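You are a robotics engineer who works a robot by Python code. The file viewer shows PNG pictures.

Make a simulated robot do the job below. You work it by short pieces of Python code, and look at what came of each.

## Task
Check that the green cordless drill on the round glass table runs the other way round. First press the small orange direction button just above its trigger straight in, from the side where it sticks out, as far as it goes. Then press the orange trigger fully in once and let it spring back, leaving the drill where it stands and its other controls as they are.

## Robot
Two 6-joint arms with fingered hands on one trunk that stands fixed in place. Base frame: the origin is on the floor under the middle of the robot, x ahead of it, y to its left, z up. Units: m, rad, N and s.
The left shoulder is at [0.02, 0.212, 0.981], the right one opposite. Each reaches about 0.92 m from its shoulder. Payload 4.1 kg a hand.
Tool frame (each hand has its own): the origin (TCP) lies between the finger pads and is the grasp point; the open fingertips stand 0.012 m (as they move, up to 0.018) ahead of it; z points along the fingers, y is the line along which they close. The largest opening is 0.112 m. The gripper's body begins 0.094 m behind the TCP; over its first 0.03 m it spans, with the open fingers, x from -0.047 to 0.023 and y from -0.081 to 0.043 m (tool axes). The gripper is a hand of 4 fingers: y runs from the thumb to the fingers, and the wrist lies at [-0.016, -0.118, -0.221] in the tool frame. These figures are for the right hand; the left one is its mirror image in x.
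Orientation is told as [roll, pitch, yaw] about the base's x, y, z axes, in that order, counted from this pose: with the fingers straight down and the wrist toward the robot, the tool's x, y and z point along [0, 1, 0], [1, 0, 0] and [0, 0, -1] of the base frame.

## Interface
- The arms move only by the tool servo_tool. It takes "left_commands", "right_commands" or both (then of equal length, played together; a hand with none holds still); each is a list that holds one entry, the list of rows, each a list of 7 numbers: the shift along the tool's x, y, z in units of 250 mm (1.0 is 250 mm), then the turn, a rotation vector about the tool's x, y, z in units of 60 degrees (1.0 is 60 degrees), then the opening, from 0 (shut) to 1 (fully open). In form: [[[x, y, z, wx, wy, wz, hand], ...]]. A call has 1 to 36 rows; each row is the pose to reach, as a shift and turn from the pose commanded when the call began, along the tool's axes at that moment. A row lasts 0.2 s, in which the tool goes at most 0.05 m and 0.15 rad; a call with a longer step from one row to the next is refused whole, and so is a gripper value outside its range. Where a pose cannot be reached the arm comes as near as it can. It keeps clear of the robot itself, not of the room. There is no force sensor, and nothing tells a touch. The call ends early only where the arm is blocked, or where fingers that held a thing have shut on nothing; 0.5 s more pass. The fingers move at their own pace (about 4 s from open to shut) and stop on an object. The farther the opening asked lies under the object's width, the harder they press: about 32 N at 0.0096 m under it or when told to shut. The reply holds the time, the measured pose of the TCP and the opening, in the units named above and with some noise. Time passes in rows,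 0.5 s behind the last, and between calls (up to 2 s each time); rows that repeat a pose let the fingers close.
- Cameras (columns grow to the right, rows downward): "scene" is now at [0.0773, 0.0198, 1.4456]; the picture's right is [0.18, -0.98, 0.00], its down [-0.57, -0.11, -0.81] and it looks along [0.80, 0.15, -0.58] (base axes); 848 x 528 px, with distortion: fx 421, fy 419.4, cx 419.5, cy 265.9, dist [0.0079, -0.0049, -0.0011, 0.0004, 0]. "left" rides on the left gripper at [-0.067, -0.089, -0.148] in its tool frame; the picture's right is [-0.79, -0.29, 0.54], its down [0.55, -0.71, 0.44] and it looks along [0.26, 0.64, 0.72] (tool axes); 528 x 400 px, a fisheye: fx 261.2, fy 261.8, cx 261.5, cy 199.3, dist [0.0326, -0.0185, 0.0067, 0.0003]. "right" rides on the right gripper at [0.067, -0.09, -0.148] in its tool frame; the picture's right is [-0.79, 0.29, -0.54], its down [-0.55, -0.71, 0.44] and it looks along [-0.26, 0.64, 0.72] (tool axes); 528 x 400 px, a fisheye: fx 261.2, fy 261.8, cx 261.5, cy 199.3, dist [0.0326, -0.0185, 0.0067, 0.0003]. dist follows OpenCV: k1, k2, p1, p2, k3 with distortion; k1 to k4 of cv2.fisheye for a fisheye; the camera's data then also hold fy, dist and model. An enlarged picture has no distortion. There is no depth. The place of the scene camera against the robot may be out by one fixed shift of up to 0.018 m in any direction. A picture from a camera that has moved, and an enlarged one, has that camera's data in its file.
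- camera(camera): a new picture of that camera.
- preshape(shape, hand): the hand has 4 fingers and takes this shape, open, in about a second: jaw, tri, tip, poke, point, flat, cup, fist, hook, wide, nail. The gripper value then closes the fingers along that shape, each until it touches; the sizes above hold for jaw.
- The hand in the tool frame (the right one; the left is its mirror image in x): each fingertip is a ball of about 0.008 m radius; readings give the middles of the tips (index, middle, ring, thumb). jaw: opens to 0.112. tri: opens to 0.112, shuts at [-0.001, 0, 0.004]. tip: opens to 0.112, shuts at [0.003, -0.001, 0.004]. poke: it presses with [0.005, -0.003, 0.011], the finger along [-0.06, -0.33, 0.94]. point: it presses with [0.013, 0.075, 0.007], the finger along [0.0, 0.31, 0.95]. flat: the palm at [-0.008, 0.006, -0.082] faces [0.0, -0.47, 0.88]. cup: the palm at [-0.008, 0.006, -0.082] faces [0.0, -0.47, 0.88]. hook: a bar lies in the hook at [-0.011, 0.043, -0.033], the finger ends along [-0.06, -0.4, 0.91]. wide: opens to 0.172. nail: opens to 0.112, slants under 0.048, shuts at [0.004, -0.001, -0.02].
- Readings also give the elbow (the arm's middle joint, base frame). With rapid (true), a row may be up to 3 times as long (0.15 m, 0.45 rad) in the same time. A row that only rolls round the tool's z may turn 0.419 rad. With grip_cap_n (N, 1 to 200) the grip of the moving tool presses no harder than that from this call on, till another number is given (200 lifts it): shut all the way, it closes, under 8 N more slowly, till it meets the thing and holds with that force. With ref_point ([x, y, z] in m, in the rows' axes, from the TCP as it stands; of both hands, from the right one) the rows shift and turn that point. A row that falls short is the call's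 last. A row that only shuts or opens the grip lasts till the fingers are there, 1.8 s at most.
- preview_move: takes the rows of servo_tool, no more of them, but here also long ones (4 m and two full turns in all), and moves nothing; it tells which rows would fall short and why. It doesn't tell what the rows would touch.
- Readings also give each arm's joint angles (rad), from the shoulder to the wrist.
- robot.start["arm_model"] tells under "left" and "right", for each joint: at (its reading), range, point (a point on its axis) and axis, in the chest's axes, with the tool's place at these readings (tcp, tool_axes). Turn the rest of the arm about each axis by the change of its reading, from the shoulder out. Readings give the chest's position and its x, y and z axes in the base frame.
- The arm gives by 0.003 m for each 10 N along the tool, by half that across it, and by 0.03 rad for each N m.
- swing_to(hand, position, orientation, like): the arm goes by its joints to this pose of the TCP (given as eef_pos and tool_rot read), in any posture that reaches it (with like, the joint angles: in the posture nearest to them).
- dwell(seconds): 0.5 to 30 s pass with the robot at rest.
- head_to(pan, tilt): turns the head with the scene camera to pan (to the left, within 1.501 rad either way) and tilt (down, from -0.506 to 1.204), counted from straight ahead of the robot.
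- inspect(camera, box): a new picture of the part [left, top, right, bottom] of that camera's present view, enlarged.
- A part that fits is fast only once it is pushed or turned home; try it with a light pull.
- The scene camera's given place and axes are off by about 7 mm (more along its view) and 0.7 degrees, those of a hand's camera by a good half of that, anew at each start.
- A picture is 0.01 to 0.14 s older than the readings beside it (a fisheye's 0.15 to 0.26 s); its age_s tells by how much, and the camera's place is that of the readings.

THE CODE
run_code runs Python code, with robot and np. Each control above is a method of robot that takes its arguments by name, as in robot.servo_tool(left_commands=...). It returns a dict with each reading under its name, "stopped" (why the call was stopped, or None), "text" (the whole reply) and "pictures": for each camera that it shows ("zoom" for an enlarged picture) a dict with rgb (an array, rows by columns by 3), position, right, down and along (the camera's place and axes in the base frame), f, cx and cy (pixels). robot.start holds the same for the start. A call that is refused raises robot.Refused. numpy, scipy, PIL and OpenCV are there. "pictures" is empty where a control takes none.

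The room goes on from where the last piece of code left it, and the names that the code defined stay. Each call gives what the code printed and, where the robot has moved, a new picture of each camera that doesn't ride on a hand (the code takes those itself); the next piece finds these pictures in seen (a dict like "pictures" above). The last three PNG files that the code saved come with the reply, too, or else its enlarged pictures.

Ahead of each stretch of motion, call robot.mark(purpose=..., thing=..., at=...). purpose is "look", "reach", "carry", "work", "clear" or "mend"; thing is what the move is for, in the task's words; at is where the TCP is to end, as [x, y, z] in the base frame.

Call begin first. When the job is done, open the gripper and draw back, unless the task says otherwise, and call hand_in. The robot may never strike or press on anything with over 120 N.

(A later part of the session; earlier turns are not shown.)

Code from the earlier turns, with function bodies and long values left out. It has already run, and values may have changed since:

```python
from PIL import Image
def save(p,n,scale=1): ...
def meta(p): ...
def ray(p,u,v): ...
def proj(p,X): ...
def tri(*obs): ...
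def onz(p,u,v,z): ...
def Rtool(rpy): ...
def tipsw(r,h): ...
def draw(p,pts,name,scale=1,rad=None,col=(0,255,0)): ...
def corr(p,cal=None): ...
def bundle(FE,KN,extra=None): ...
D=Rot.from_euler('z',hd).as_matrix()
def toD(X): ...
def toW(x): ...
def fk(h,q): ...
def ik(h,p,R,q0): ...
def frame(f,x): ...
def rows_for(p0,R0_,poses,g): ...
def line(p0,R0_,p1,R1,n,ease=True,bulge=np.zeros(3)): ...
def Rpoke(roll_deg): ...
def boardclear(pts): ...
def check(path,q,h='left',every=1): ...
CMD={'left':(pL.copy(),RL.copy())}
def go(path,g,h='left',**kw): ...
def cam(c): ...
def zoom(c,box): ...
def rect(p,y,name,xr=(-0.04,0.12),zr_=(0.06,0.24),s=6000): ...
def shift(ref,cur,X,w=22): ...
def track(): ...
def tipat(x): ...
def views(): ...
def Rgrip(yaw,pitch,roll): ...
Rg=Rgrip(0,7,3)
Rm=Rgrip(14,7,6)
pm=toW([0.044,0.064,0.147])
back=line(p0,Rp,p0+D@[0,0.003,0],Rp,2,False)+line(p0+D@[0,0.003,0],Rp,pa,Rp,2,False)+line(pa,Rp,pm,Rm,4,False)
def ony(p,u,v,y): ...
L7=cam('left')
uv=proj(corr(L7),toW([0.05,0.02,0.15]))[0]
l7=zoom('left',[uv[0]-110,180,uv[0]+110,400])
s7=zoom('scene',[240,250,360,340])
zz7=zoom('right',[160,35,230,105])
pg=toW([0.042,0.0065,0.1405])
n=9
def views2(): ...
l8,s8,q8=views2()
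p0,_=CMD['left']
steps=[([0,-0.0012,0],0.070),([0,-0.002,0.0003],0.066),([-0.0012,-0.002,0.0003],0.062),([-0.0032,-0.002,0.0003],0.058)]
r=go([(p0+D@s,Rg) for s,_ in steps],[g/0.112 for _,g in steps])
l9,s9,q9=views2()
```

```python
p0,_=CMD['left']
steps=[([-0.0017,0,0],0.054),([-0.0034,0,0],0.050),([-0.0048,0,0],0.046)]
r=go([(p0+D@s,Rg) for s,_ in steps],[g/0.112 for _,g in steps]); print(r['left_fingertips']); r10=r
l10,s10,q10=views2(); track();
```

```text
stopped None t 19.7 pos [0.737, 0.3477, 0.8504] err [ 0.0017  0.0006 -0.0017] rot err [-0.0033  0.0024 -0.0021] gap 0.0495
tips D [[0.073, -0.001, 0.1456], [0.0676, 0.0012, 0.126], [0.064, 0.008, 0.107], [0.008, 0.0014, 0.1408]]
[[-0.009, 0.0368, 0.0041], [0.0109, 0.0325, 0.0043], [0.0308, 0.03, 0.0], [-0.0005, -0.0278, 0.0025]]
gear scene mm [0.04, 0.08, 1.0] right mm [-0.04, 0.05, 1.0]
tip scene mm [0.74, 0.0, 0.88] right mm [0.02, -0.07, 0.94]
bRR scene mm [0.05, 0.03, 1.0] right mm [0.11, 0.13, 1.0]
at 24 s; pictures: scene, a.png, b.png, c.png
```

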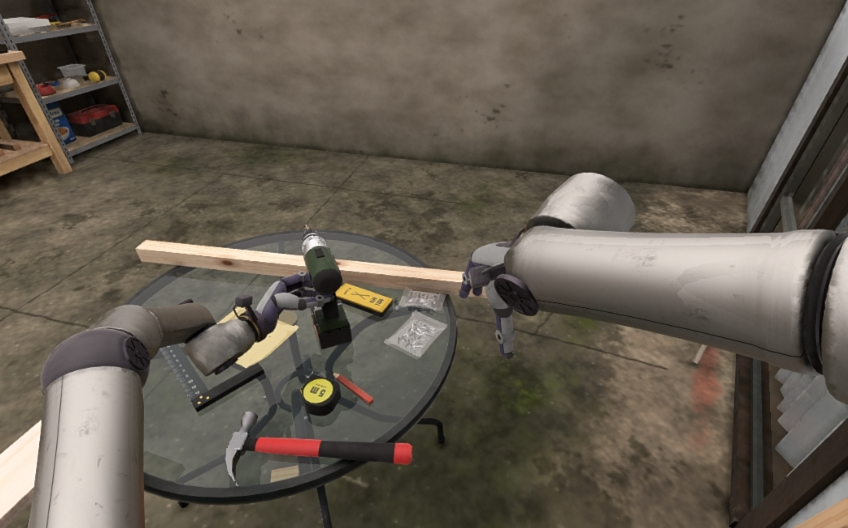

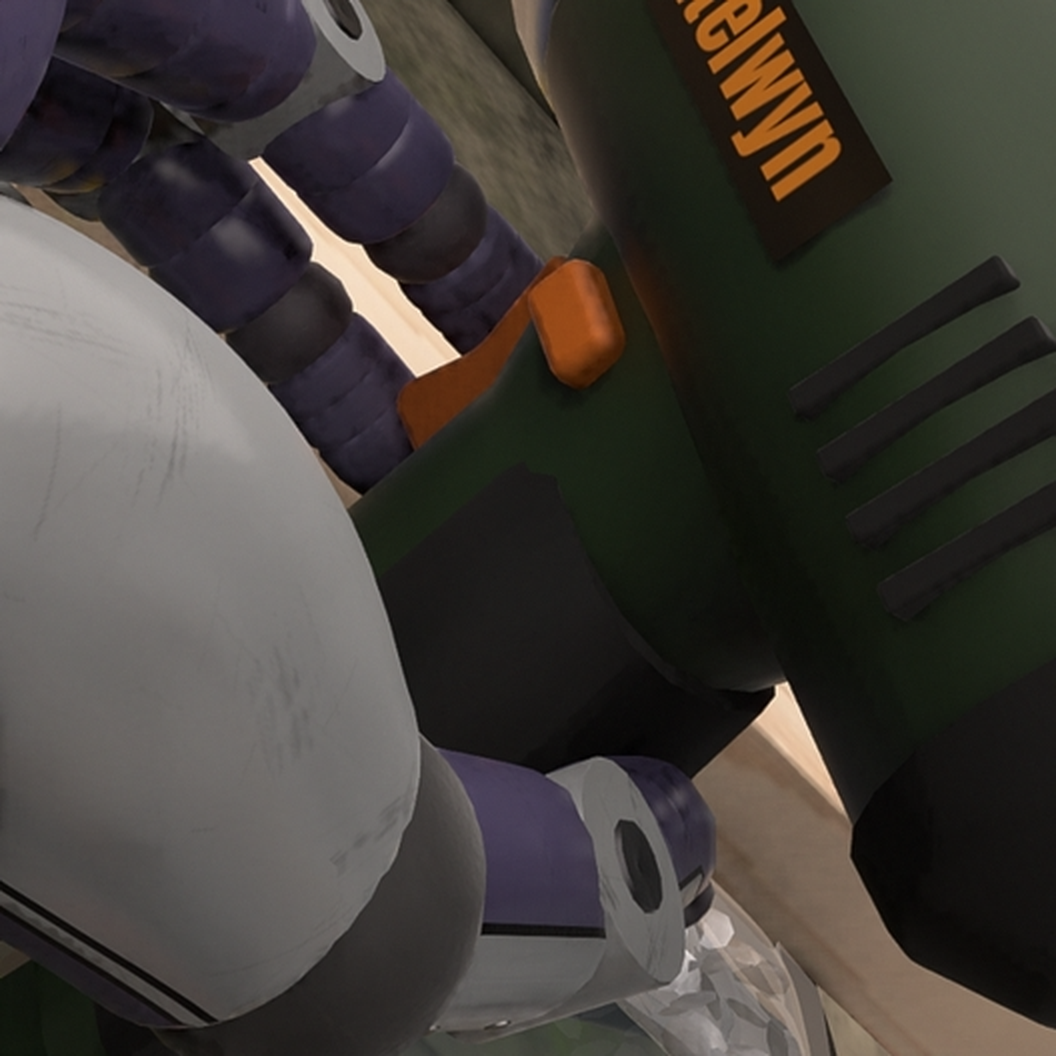

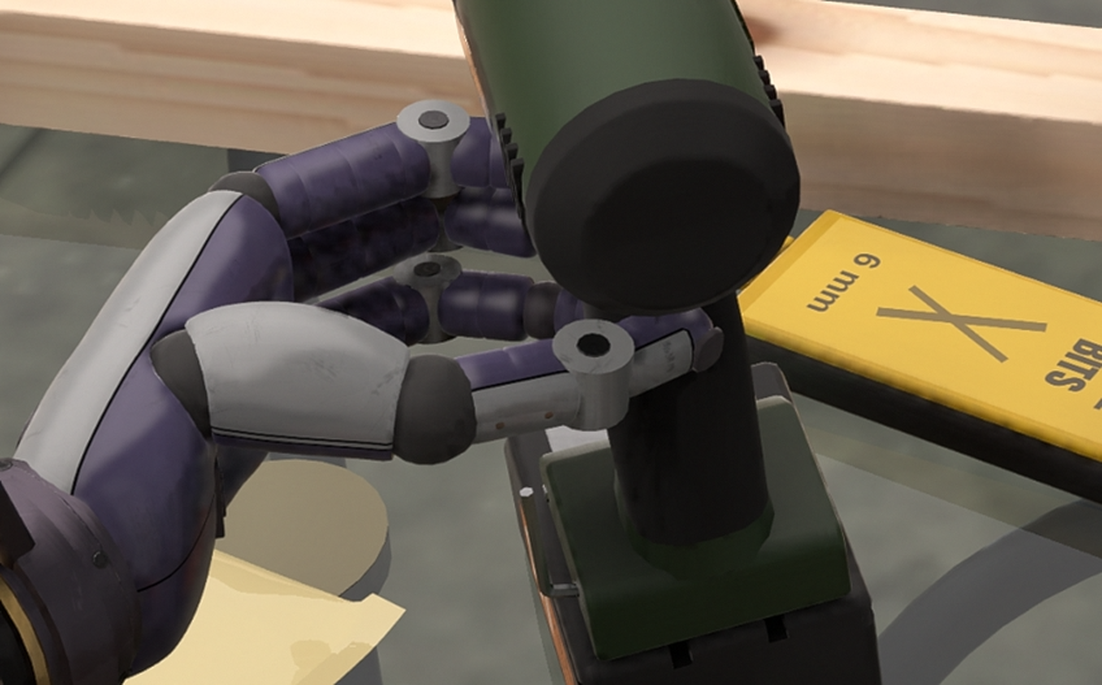

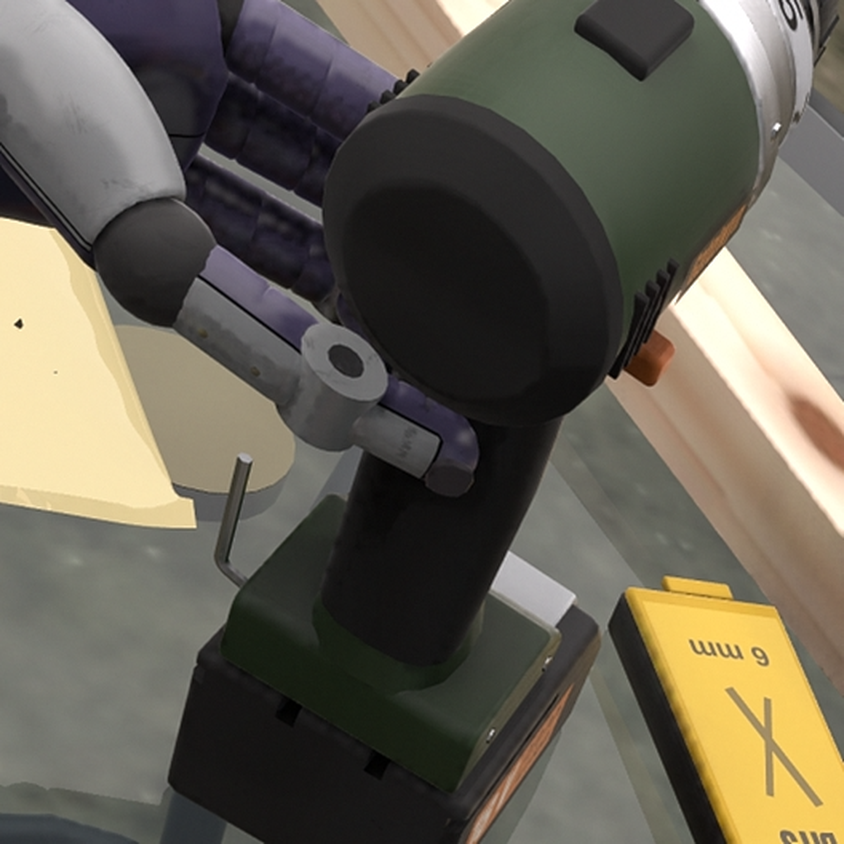

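```python
def trig(l):
    im=l['rgb'].astype(float);m=(im[...,0]>1.7*im[...,1])&(im[...,0]>2.5*im[...,2])&(im[...,0]>45)
    v,u=np.nonzero(m);pts=np.array([ony(l,a,b,0.007) for a,b in zip(u[::1],v[::1])])
    low=pts[pts[:,2]<pts[:,2].min()+0.008]; btn=pts[pts[:,2]>0.153]
    return round(np.percentile(low[:,0],99),4),round(np.percentile(btn[:,0],0.5),4),round(np.percentile(low[:,0],99)-np.percentile(btn[:,0],0.5),4)
print(trig(l8),trig(l9),trig(l10))
c1=zoom('scene',[295,218,335,255])
p0,_=CMD['left']
r=go([(p0+D@[-0.0008,0,0],Rg)]*2,[0.042/0.112,0.039/0.112],grip_cap_n=20); print(r['left_fingertips']); r11=r
l11,s11,q11=views2(); track(); print(trig(l11))
c2=zoom('scene',[295,218,335,255])
Image.fromarray(np.hstack([c1['rgb'][:,150:700],c2['rgb'][:,150:700]])).save('c.png')
```

```text
(np.float64(0.0719), np.float64(0.0506), np.float64(0.0213)) (np.float64(0.0728), np.float64(0.0516), np.float64(0.0212)) (np.float64(0.0656), np.float64(0.0514), np.float64(0.0142))
stopped None t 27.5 pos [0.7354, 0.3467, 0.8517] err [ 0.0008 -0.     -0.0004] rot err [-0.0058  0.0003 -0.0064] gap 0.0424
tips D [[0.0694, -0.0024, 0.1459], [0.0606, 0.0014, 0.1274], [0.0567, 0.0085, 0.1086], [0.0078, 0.0008, 0.1412]]
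[[-0.0083, 0.0351, 0.0057], [0.011, 0.0274, 0.0042], [0.0307, 0.0247, -0.0005], [0.0004, -0.0261, 0.0032]]
gear scene mm [0.0, 0.19, 0.99] right mm [-0.12, 0.01, 1.0]
tip scene mm [-0.04, 0.0, 0.97] right mm [-0.75, -0.89, 0.94]
bRR scene mm [-0.02, 0.07, 1.0] right mm [-0.17, 0.05, 1.0]
(np.float64(0.0651), np.float64(0.0528), np.float64(0.0123))
at 33 s; pictures: scene, a.png, b.png, c.png
```

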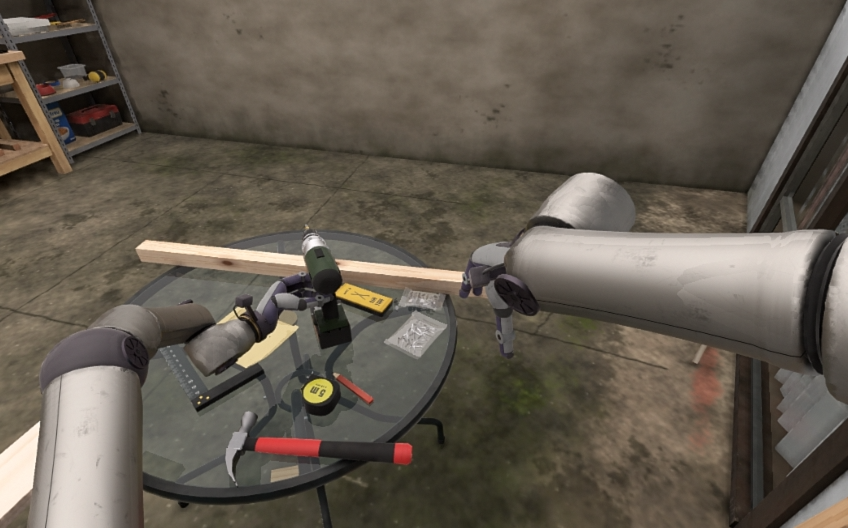

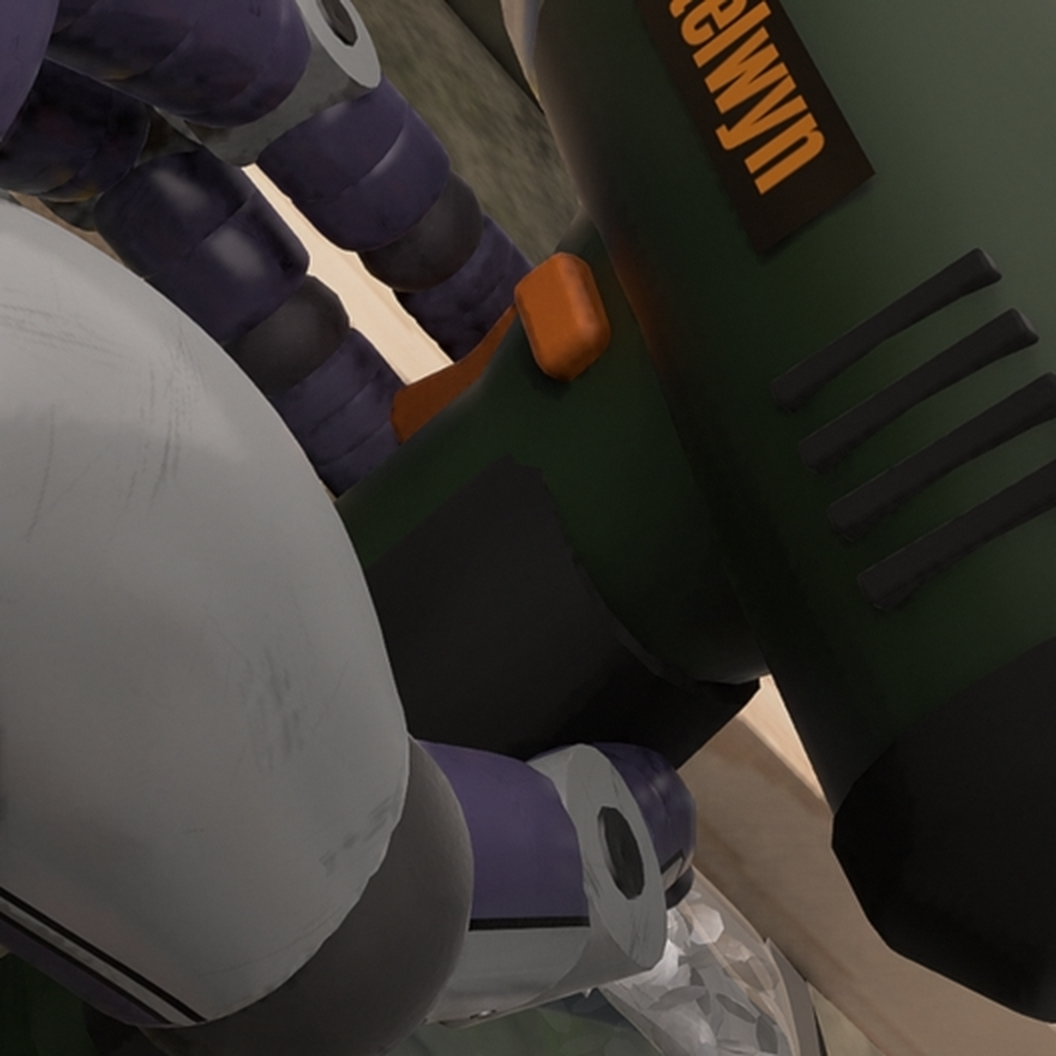

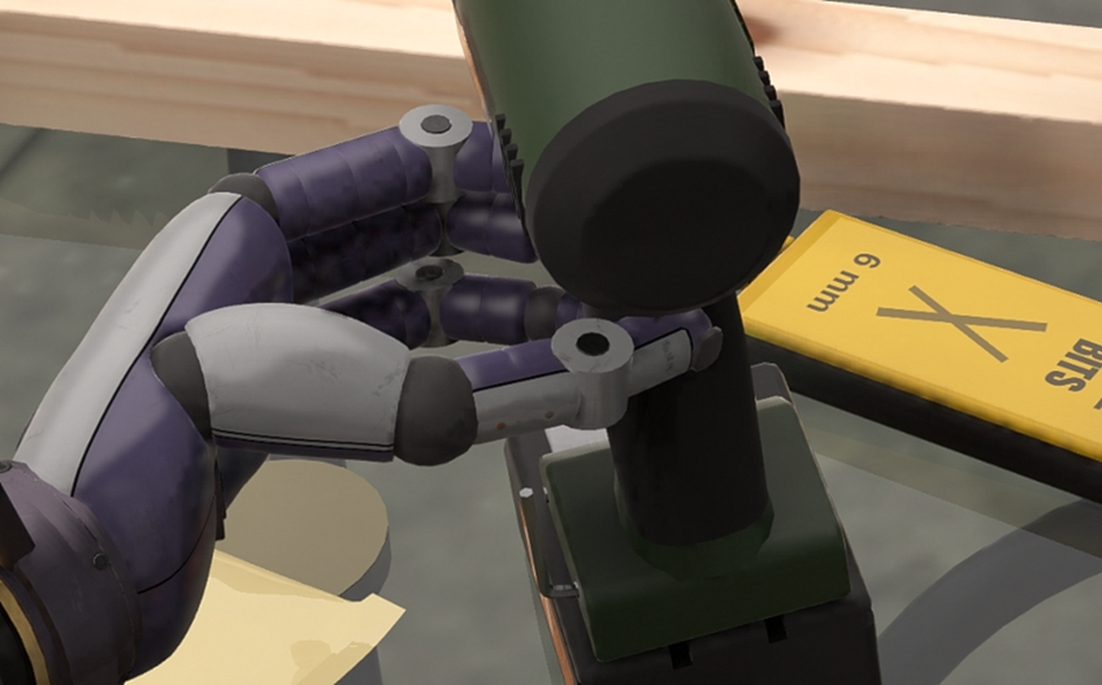

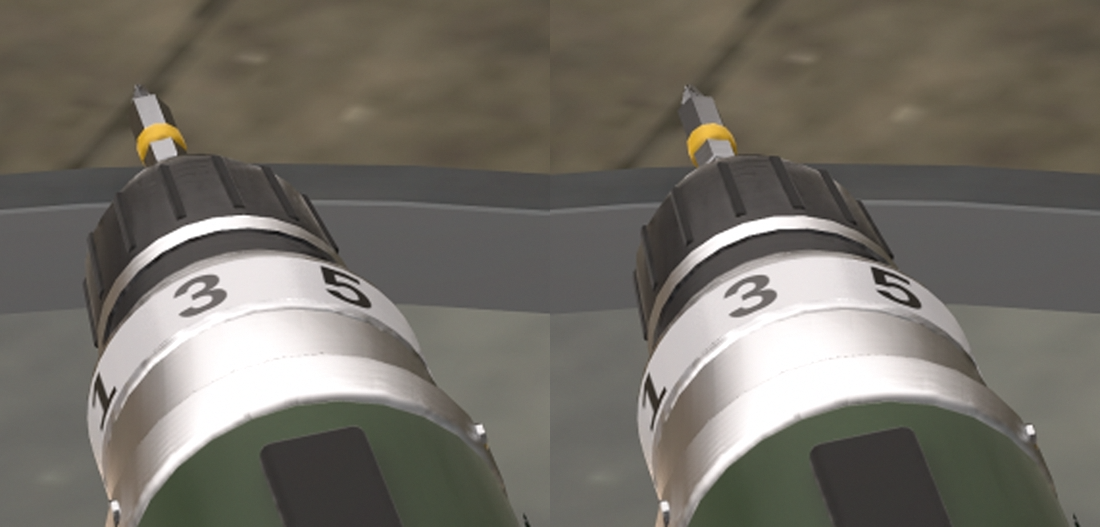

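```python
p0,_=CMD['left']
r=go([(p0+D@[-0.0005,0,0],Rg)]*2,[0.035/0.112,0.031/0.112],grip_cap_n=30); print(r['left_fingertips']); r12=r
l12,s12,q12=views2(); track(); print(trig(l12))
```

```text
stopped None t 35.8 pos [0.7351, 0.3464, 0.8519] err [ 0.0009 -0.     -0.0002] rot err [-0.0036  0.0014 -0.0081] gap 0.0391
tips D [[0.069, -0.0025, 0.146], [0.0601, 0.0013, 0.1276], [0.0553, 0.0079, 0.1087], [0.0084, 0.0006, 0.1424]]
[[-0.0083, 0.0351, 0.0057], [0.011, 0.0274, 0.0042], [0.0308, 0.0238, 0.0], [-0.0007, -0.0251, 0.0032]]
gear scene mm [-0.18, 0.27, 0.99] right mm [-0.22, 0.05, 1.0]
tip scene mm [1.12, 0.0, 0.84] right mm [-0.81, -0.7, 0.93]
bRR scene mm [-0.05, 0.11, 1.0] right mm [-0.3, 0.05, 1.0]
(np.float64(0.0649), np.float64(0.0534), np.float64(0.0115))
at 40 s; pictures: scene, a.png, b.png, c.png
```

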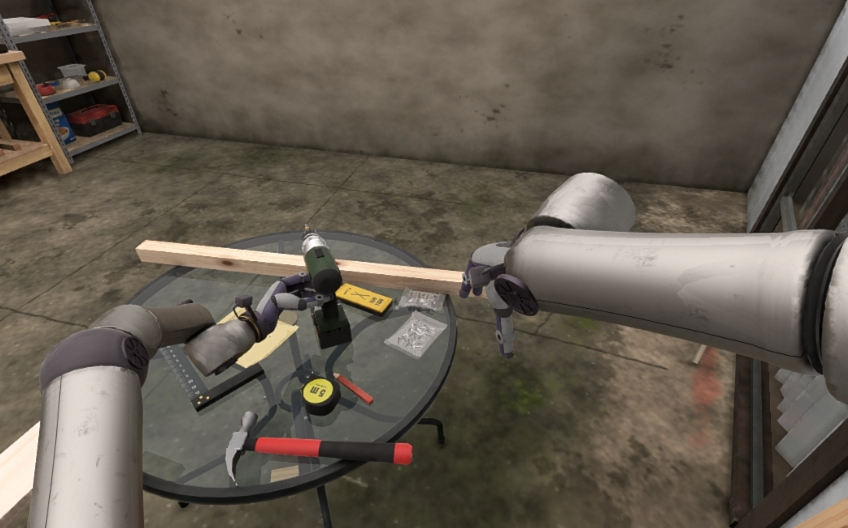

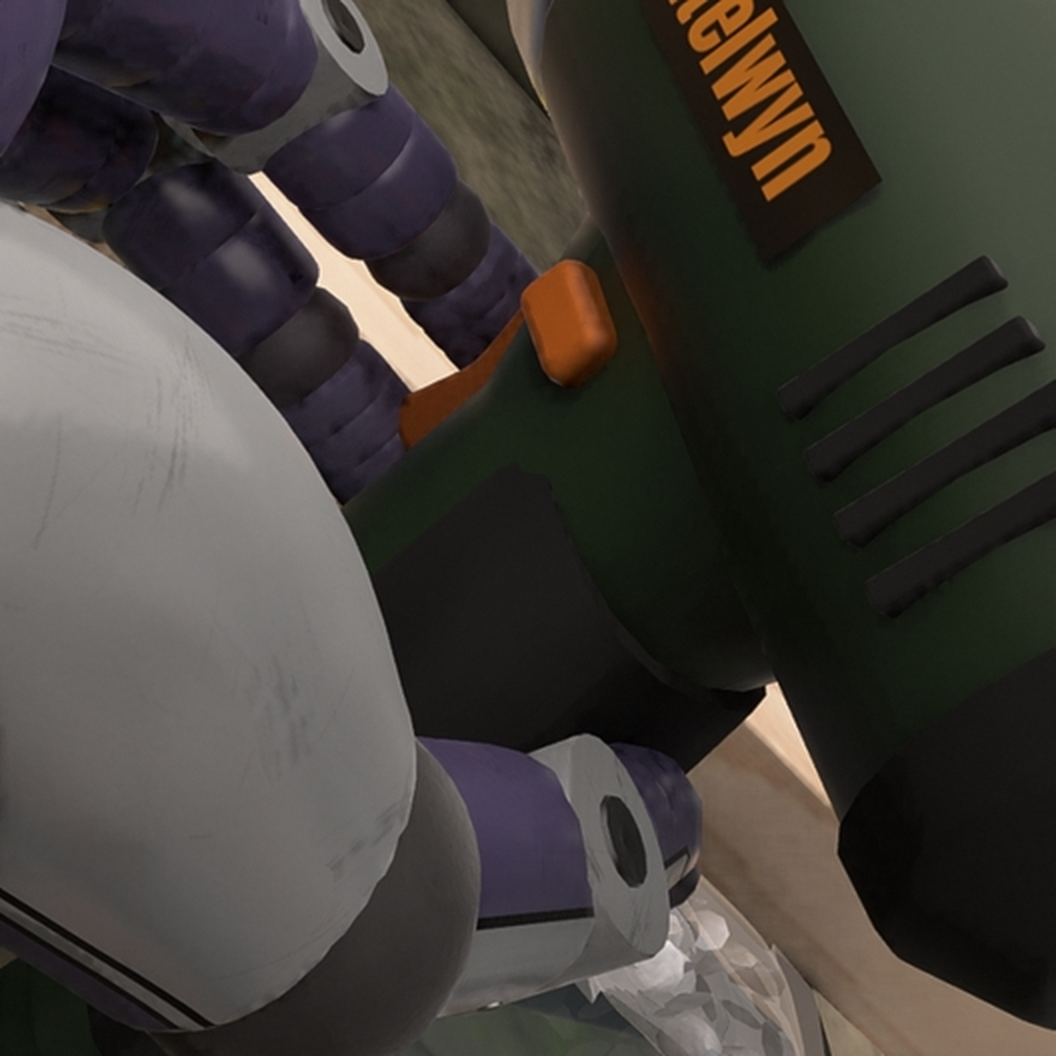

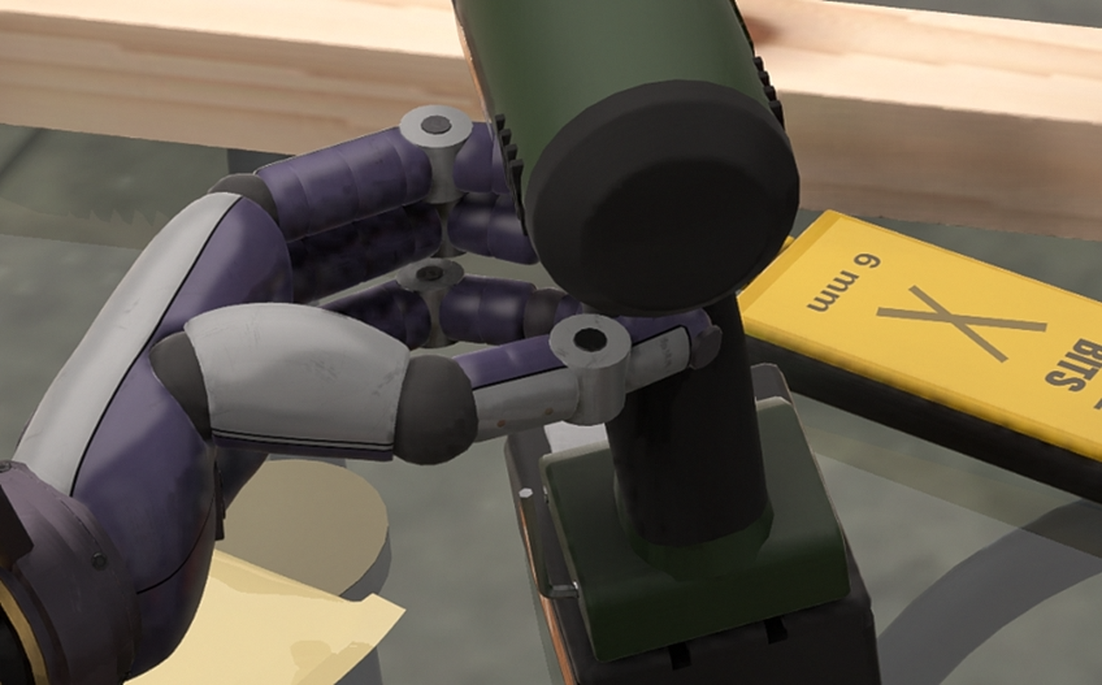

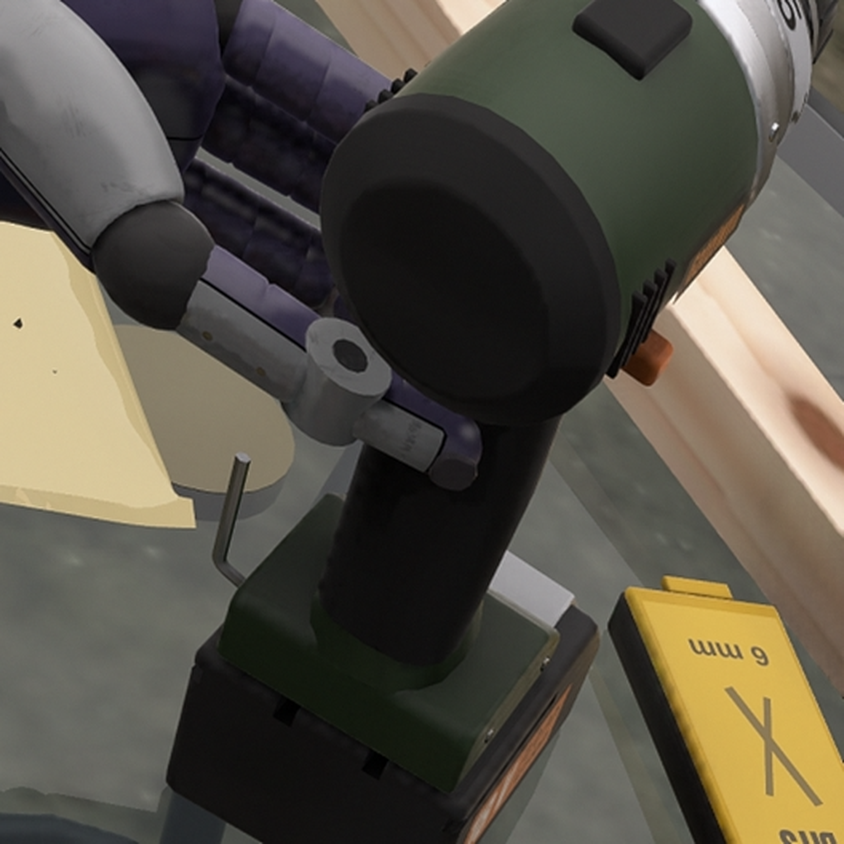

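```python
p0,_=CMD['left']
pm2=toW([0.044,0.068,0.148]); pend=pm2+np.array([-0.08,0.02,0.10])
robot.mark(purpose='clear',thing='orange trigger of the drill',at=pend.tolist())
steps=[(0.0005,0.042),(0.002,0.048),(0.004,0.054),(0.006,0.060),(0.007,0.066),(0.0075,0.072),(0.0075,0.078)]
r=go([(p0+D@[s,0,0],Rg) for s,_ in steps],[g/0.112 for _,g in steps]); print(r['left_fingertips'])
t=toD(tipsw(r,'left'))
if r['stopped'] is None and t[0,0]>0.083 and t[3,0]<0.002 and t[1,0]>0.078:
    p1,_=CMD['left']
    out=line(p1,Rg,pm2,Rm,6,False)
    out=[(p1+(pm2-p1)*0.06,Rg)]+out+[(pm2+(pend-pm2)*s+D@[0,0.012,-0.012]*4*s*(1-s),Rm) for s in(0.1,0.25,0.45,0.65,0.83,0.95,1)]
    r=go(out,np.minimum(1,0.078/0.112+0.05*np.arange(1,len(out)+1)))
track()
L=cam('left');uv=proj(corr(L),toW([0.06,0.0,0.16]))[0]
l13=zoom('left',[uv[0]-60,min(uv[1]+60,400)-120,uv[0]+60,min(uv[1]+60,400)]); save(l13,'a.png',2)
s13=zoom('scene',[260,215,400,355]); save(s13,'b.png',1)
zz13=zoom('right',[160,35,230,105]); save(zz13,'c.png',1.6)
print(proj(corr(l13),toW([[0.0742,0.007,0.1341],[0.0728,0.007,0.1467],[0.0762,0.007,0.1598]]))*2)
```

```text
stopped None t 42.7 pos [0.7423, 0.3499, 0.8516] err [ 0.0018 -0.0006 -0.0005] rot err [-0.0044 -0.0006 -0.0012] gap 0.0783
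tips D [[0.0885, -0.0032, 0.1468], [0.088, -0.0004, 0.1263], [0.0877, 0.0078, 0.1045], [-0.0055, 0.0002, 0.142]]
[[-0.0097, 0.0467, 0.0053], [0.011, 0.0473, 0.005], [0.0336, 0.0482, -0.0005], [0.0005, -0.0469, 0.0027]]
stopped None t 45.9 pos [0.6291, 0.4245, 0.9603] err [-0.0002 -0.0014  0.001 ] rot err [0.0024 0.0029 0.003 ] gap 0.1106
tips D [[0.0505, 0.1367, 0.2548], [0.0486, 0.1396, 0.2305], [0.0446, 0.1452, 0.2086], [-0.0745, 0.1103, 0.2559]]
gear scene mm [-0.15, 0.27, 0.99] right mm [-0.17, 0.07, 1.0]
tip scene mm [1.15, 0.0, 0.81] right mm [-0.67, -0.84, 0.92]
bRR scene mm [-0.05, 0.11, 1.0] right mm [-0.01, 0.13, 1.0]
[[364.94144244 447.57992121]
 [418.32907652 425.83584811]
 [473.59457402 378.05036212]]
at 46 s; pictures: scene, a.png, b.png, c.png
```

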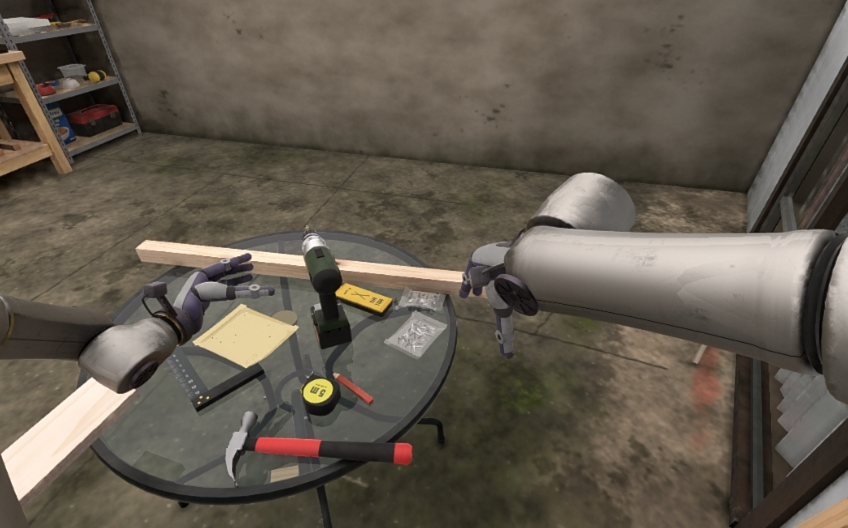

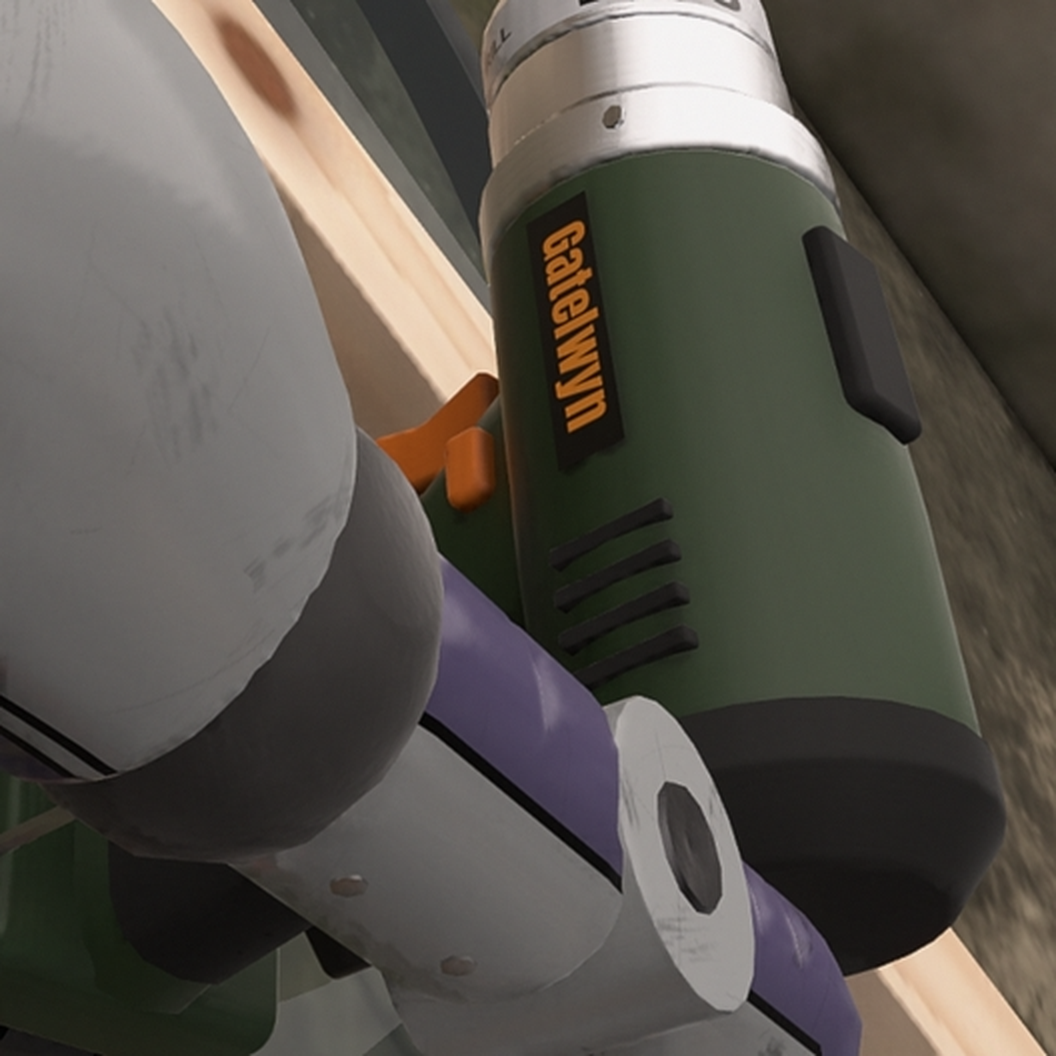

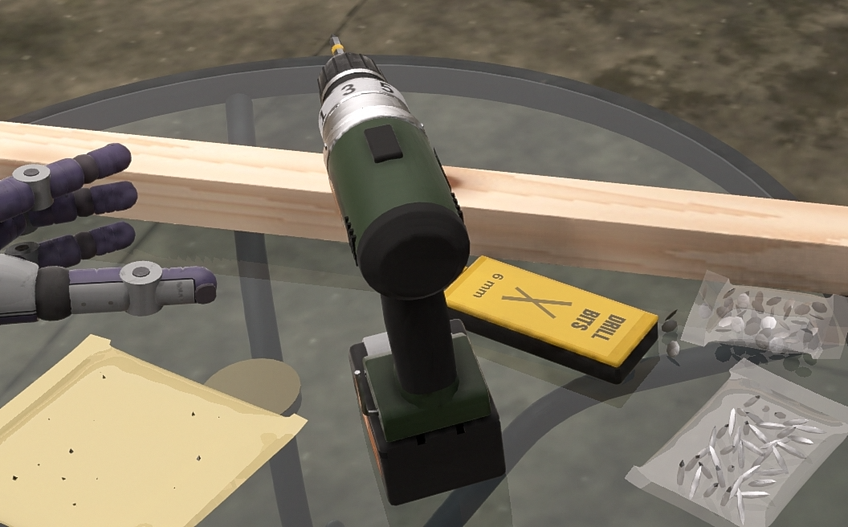

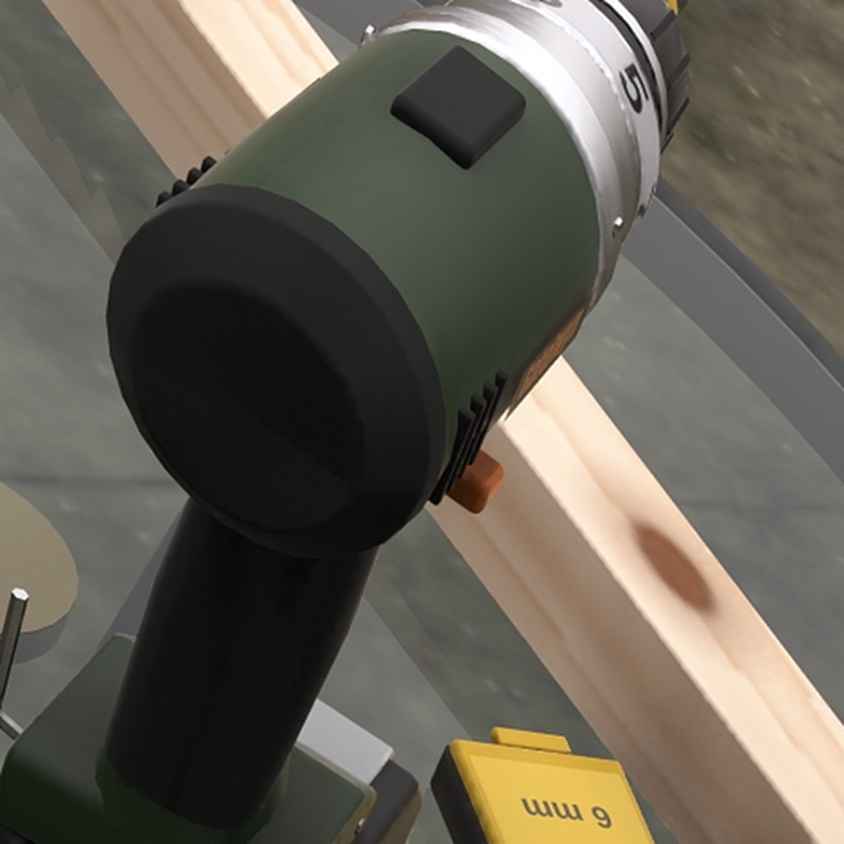

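Request:
hand_in()

```text
Handed in.
```

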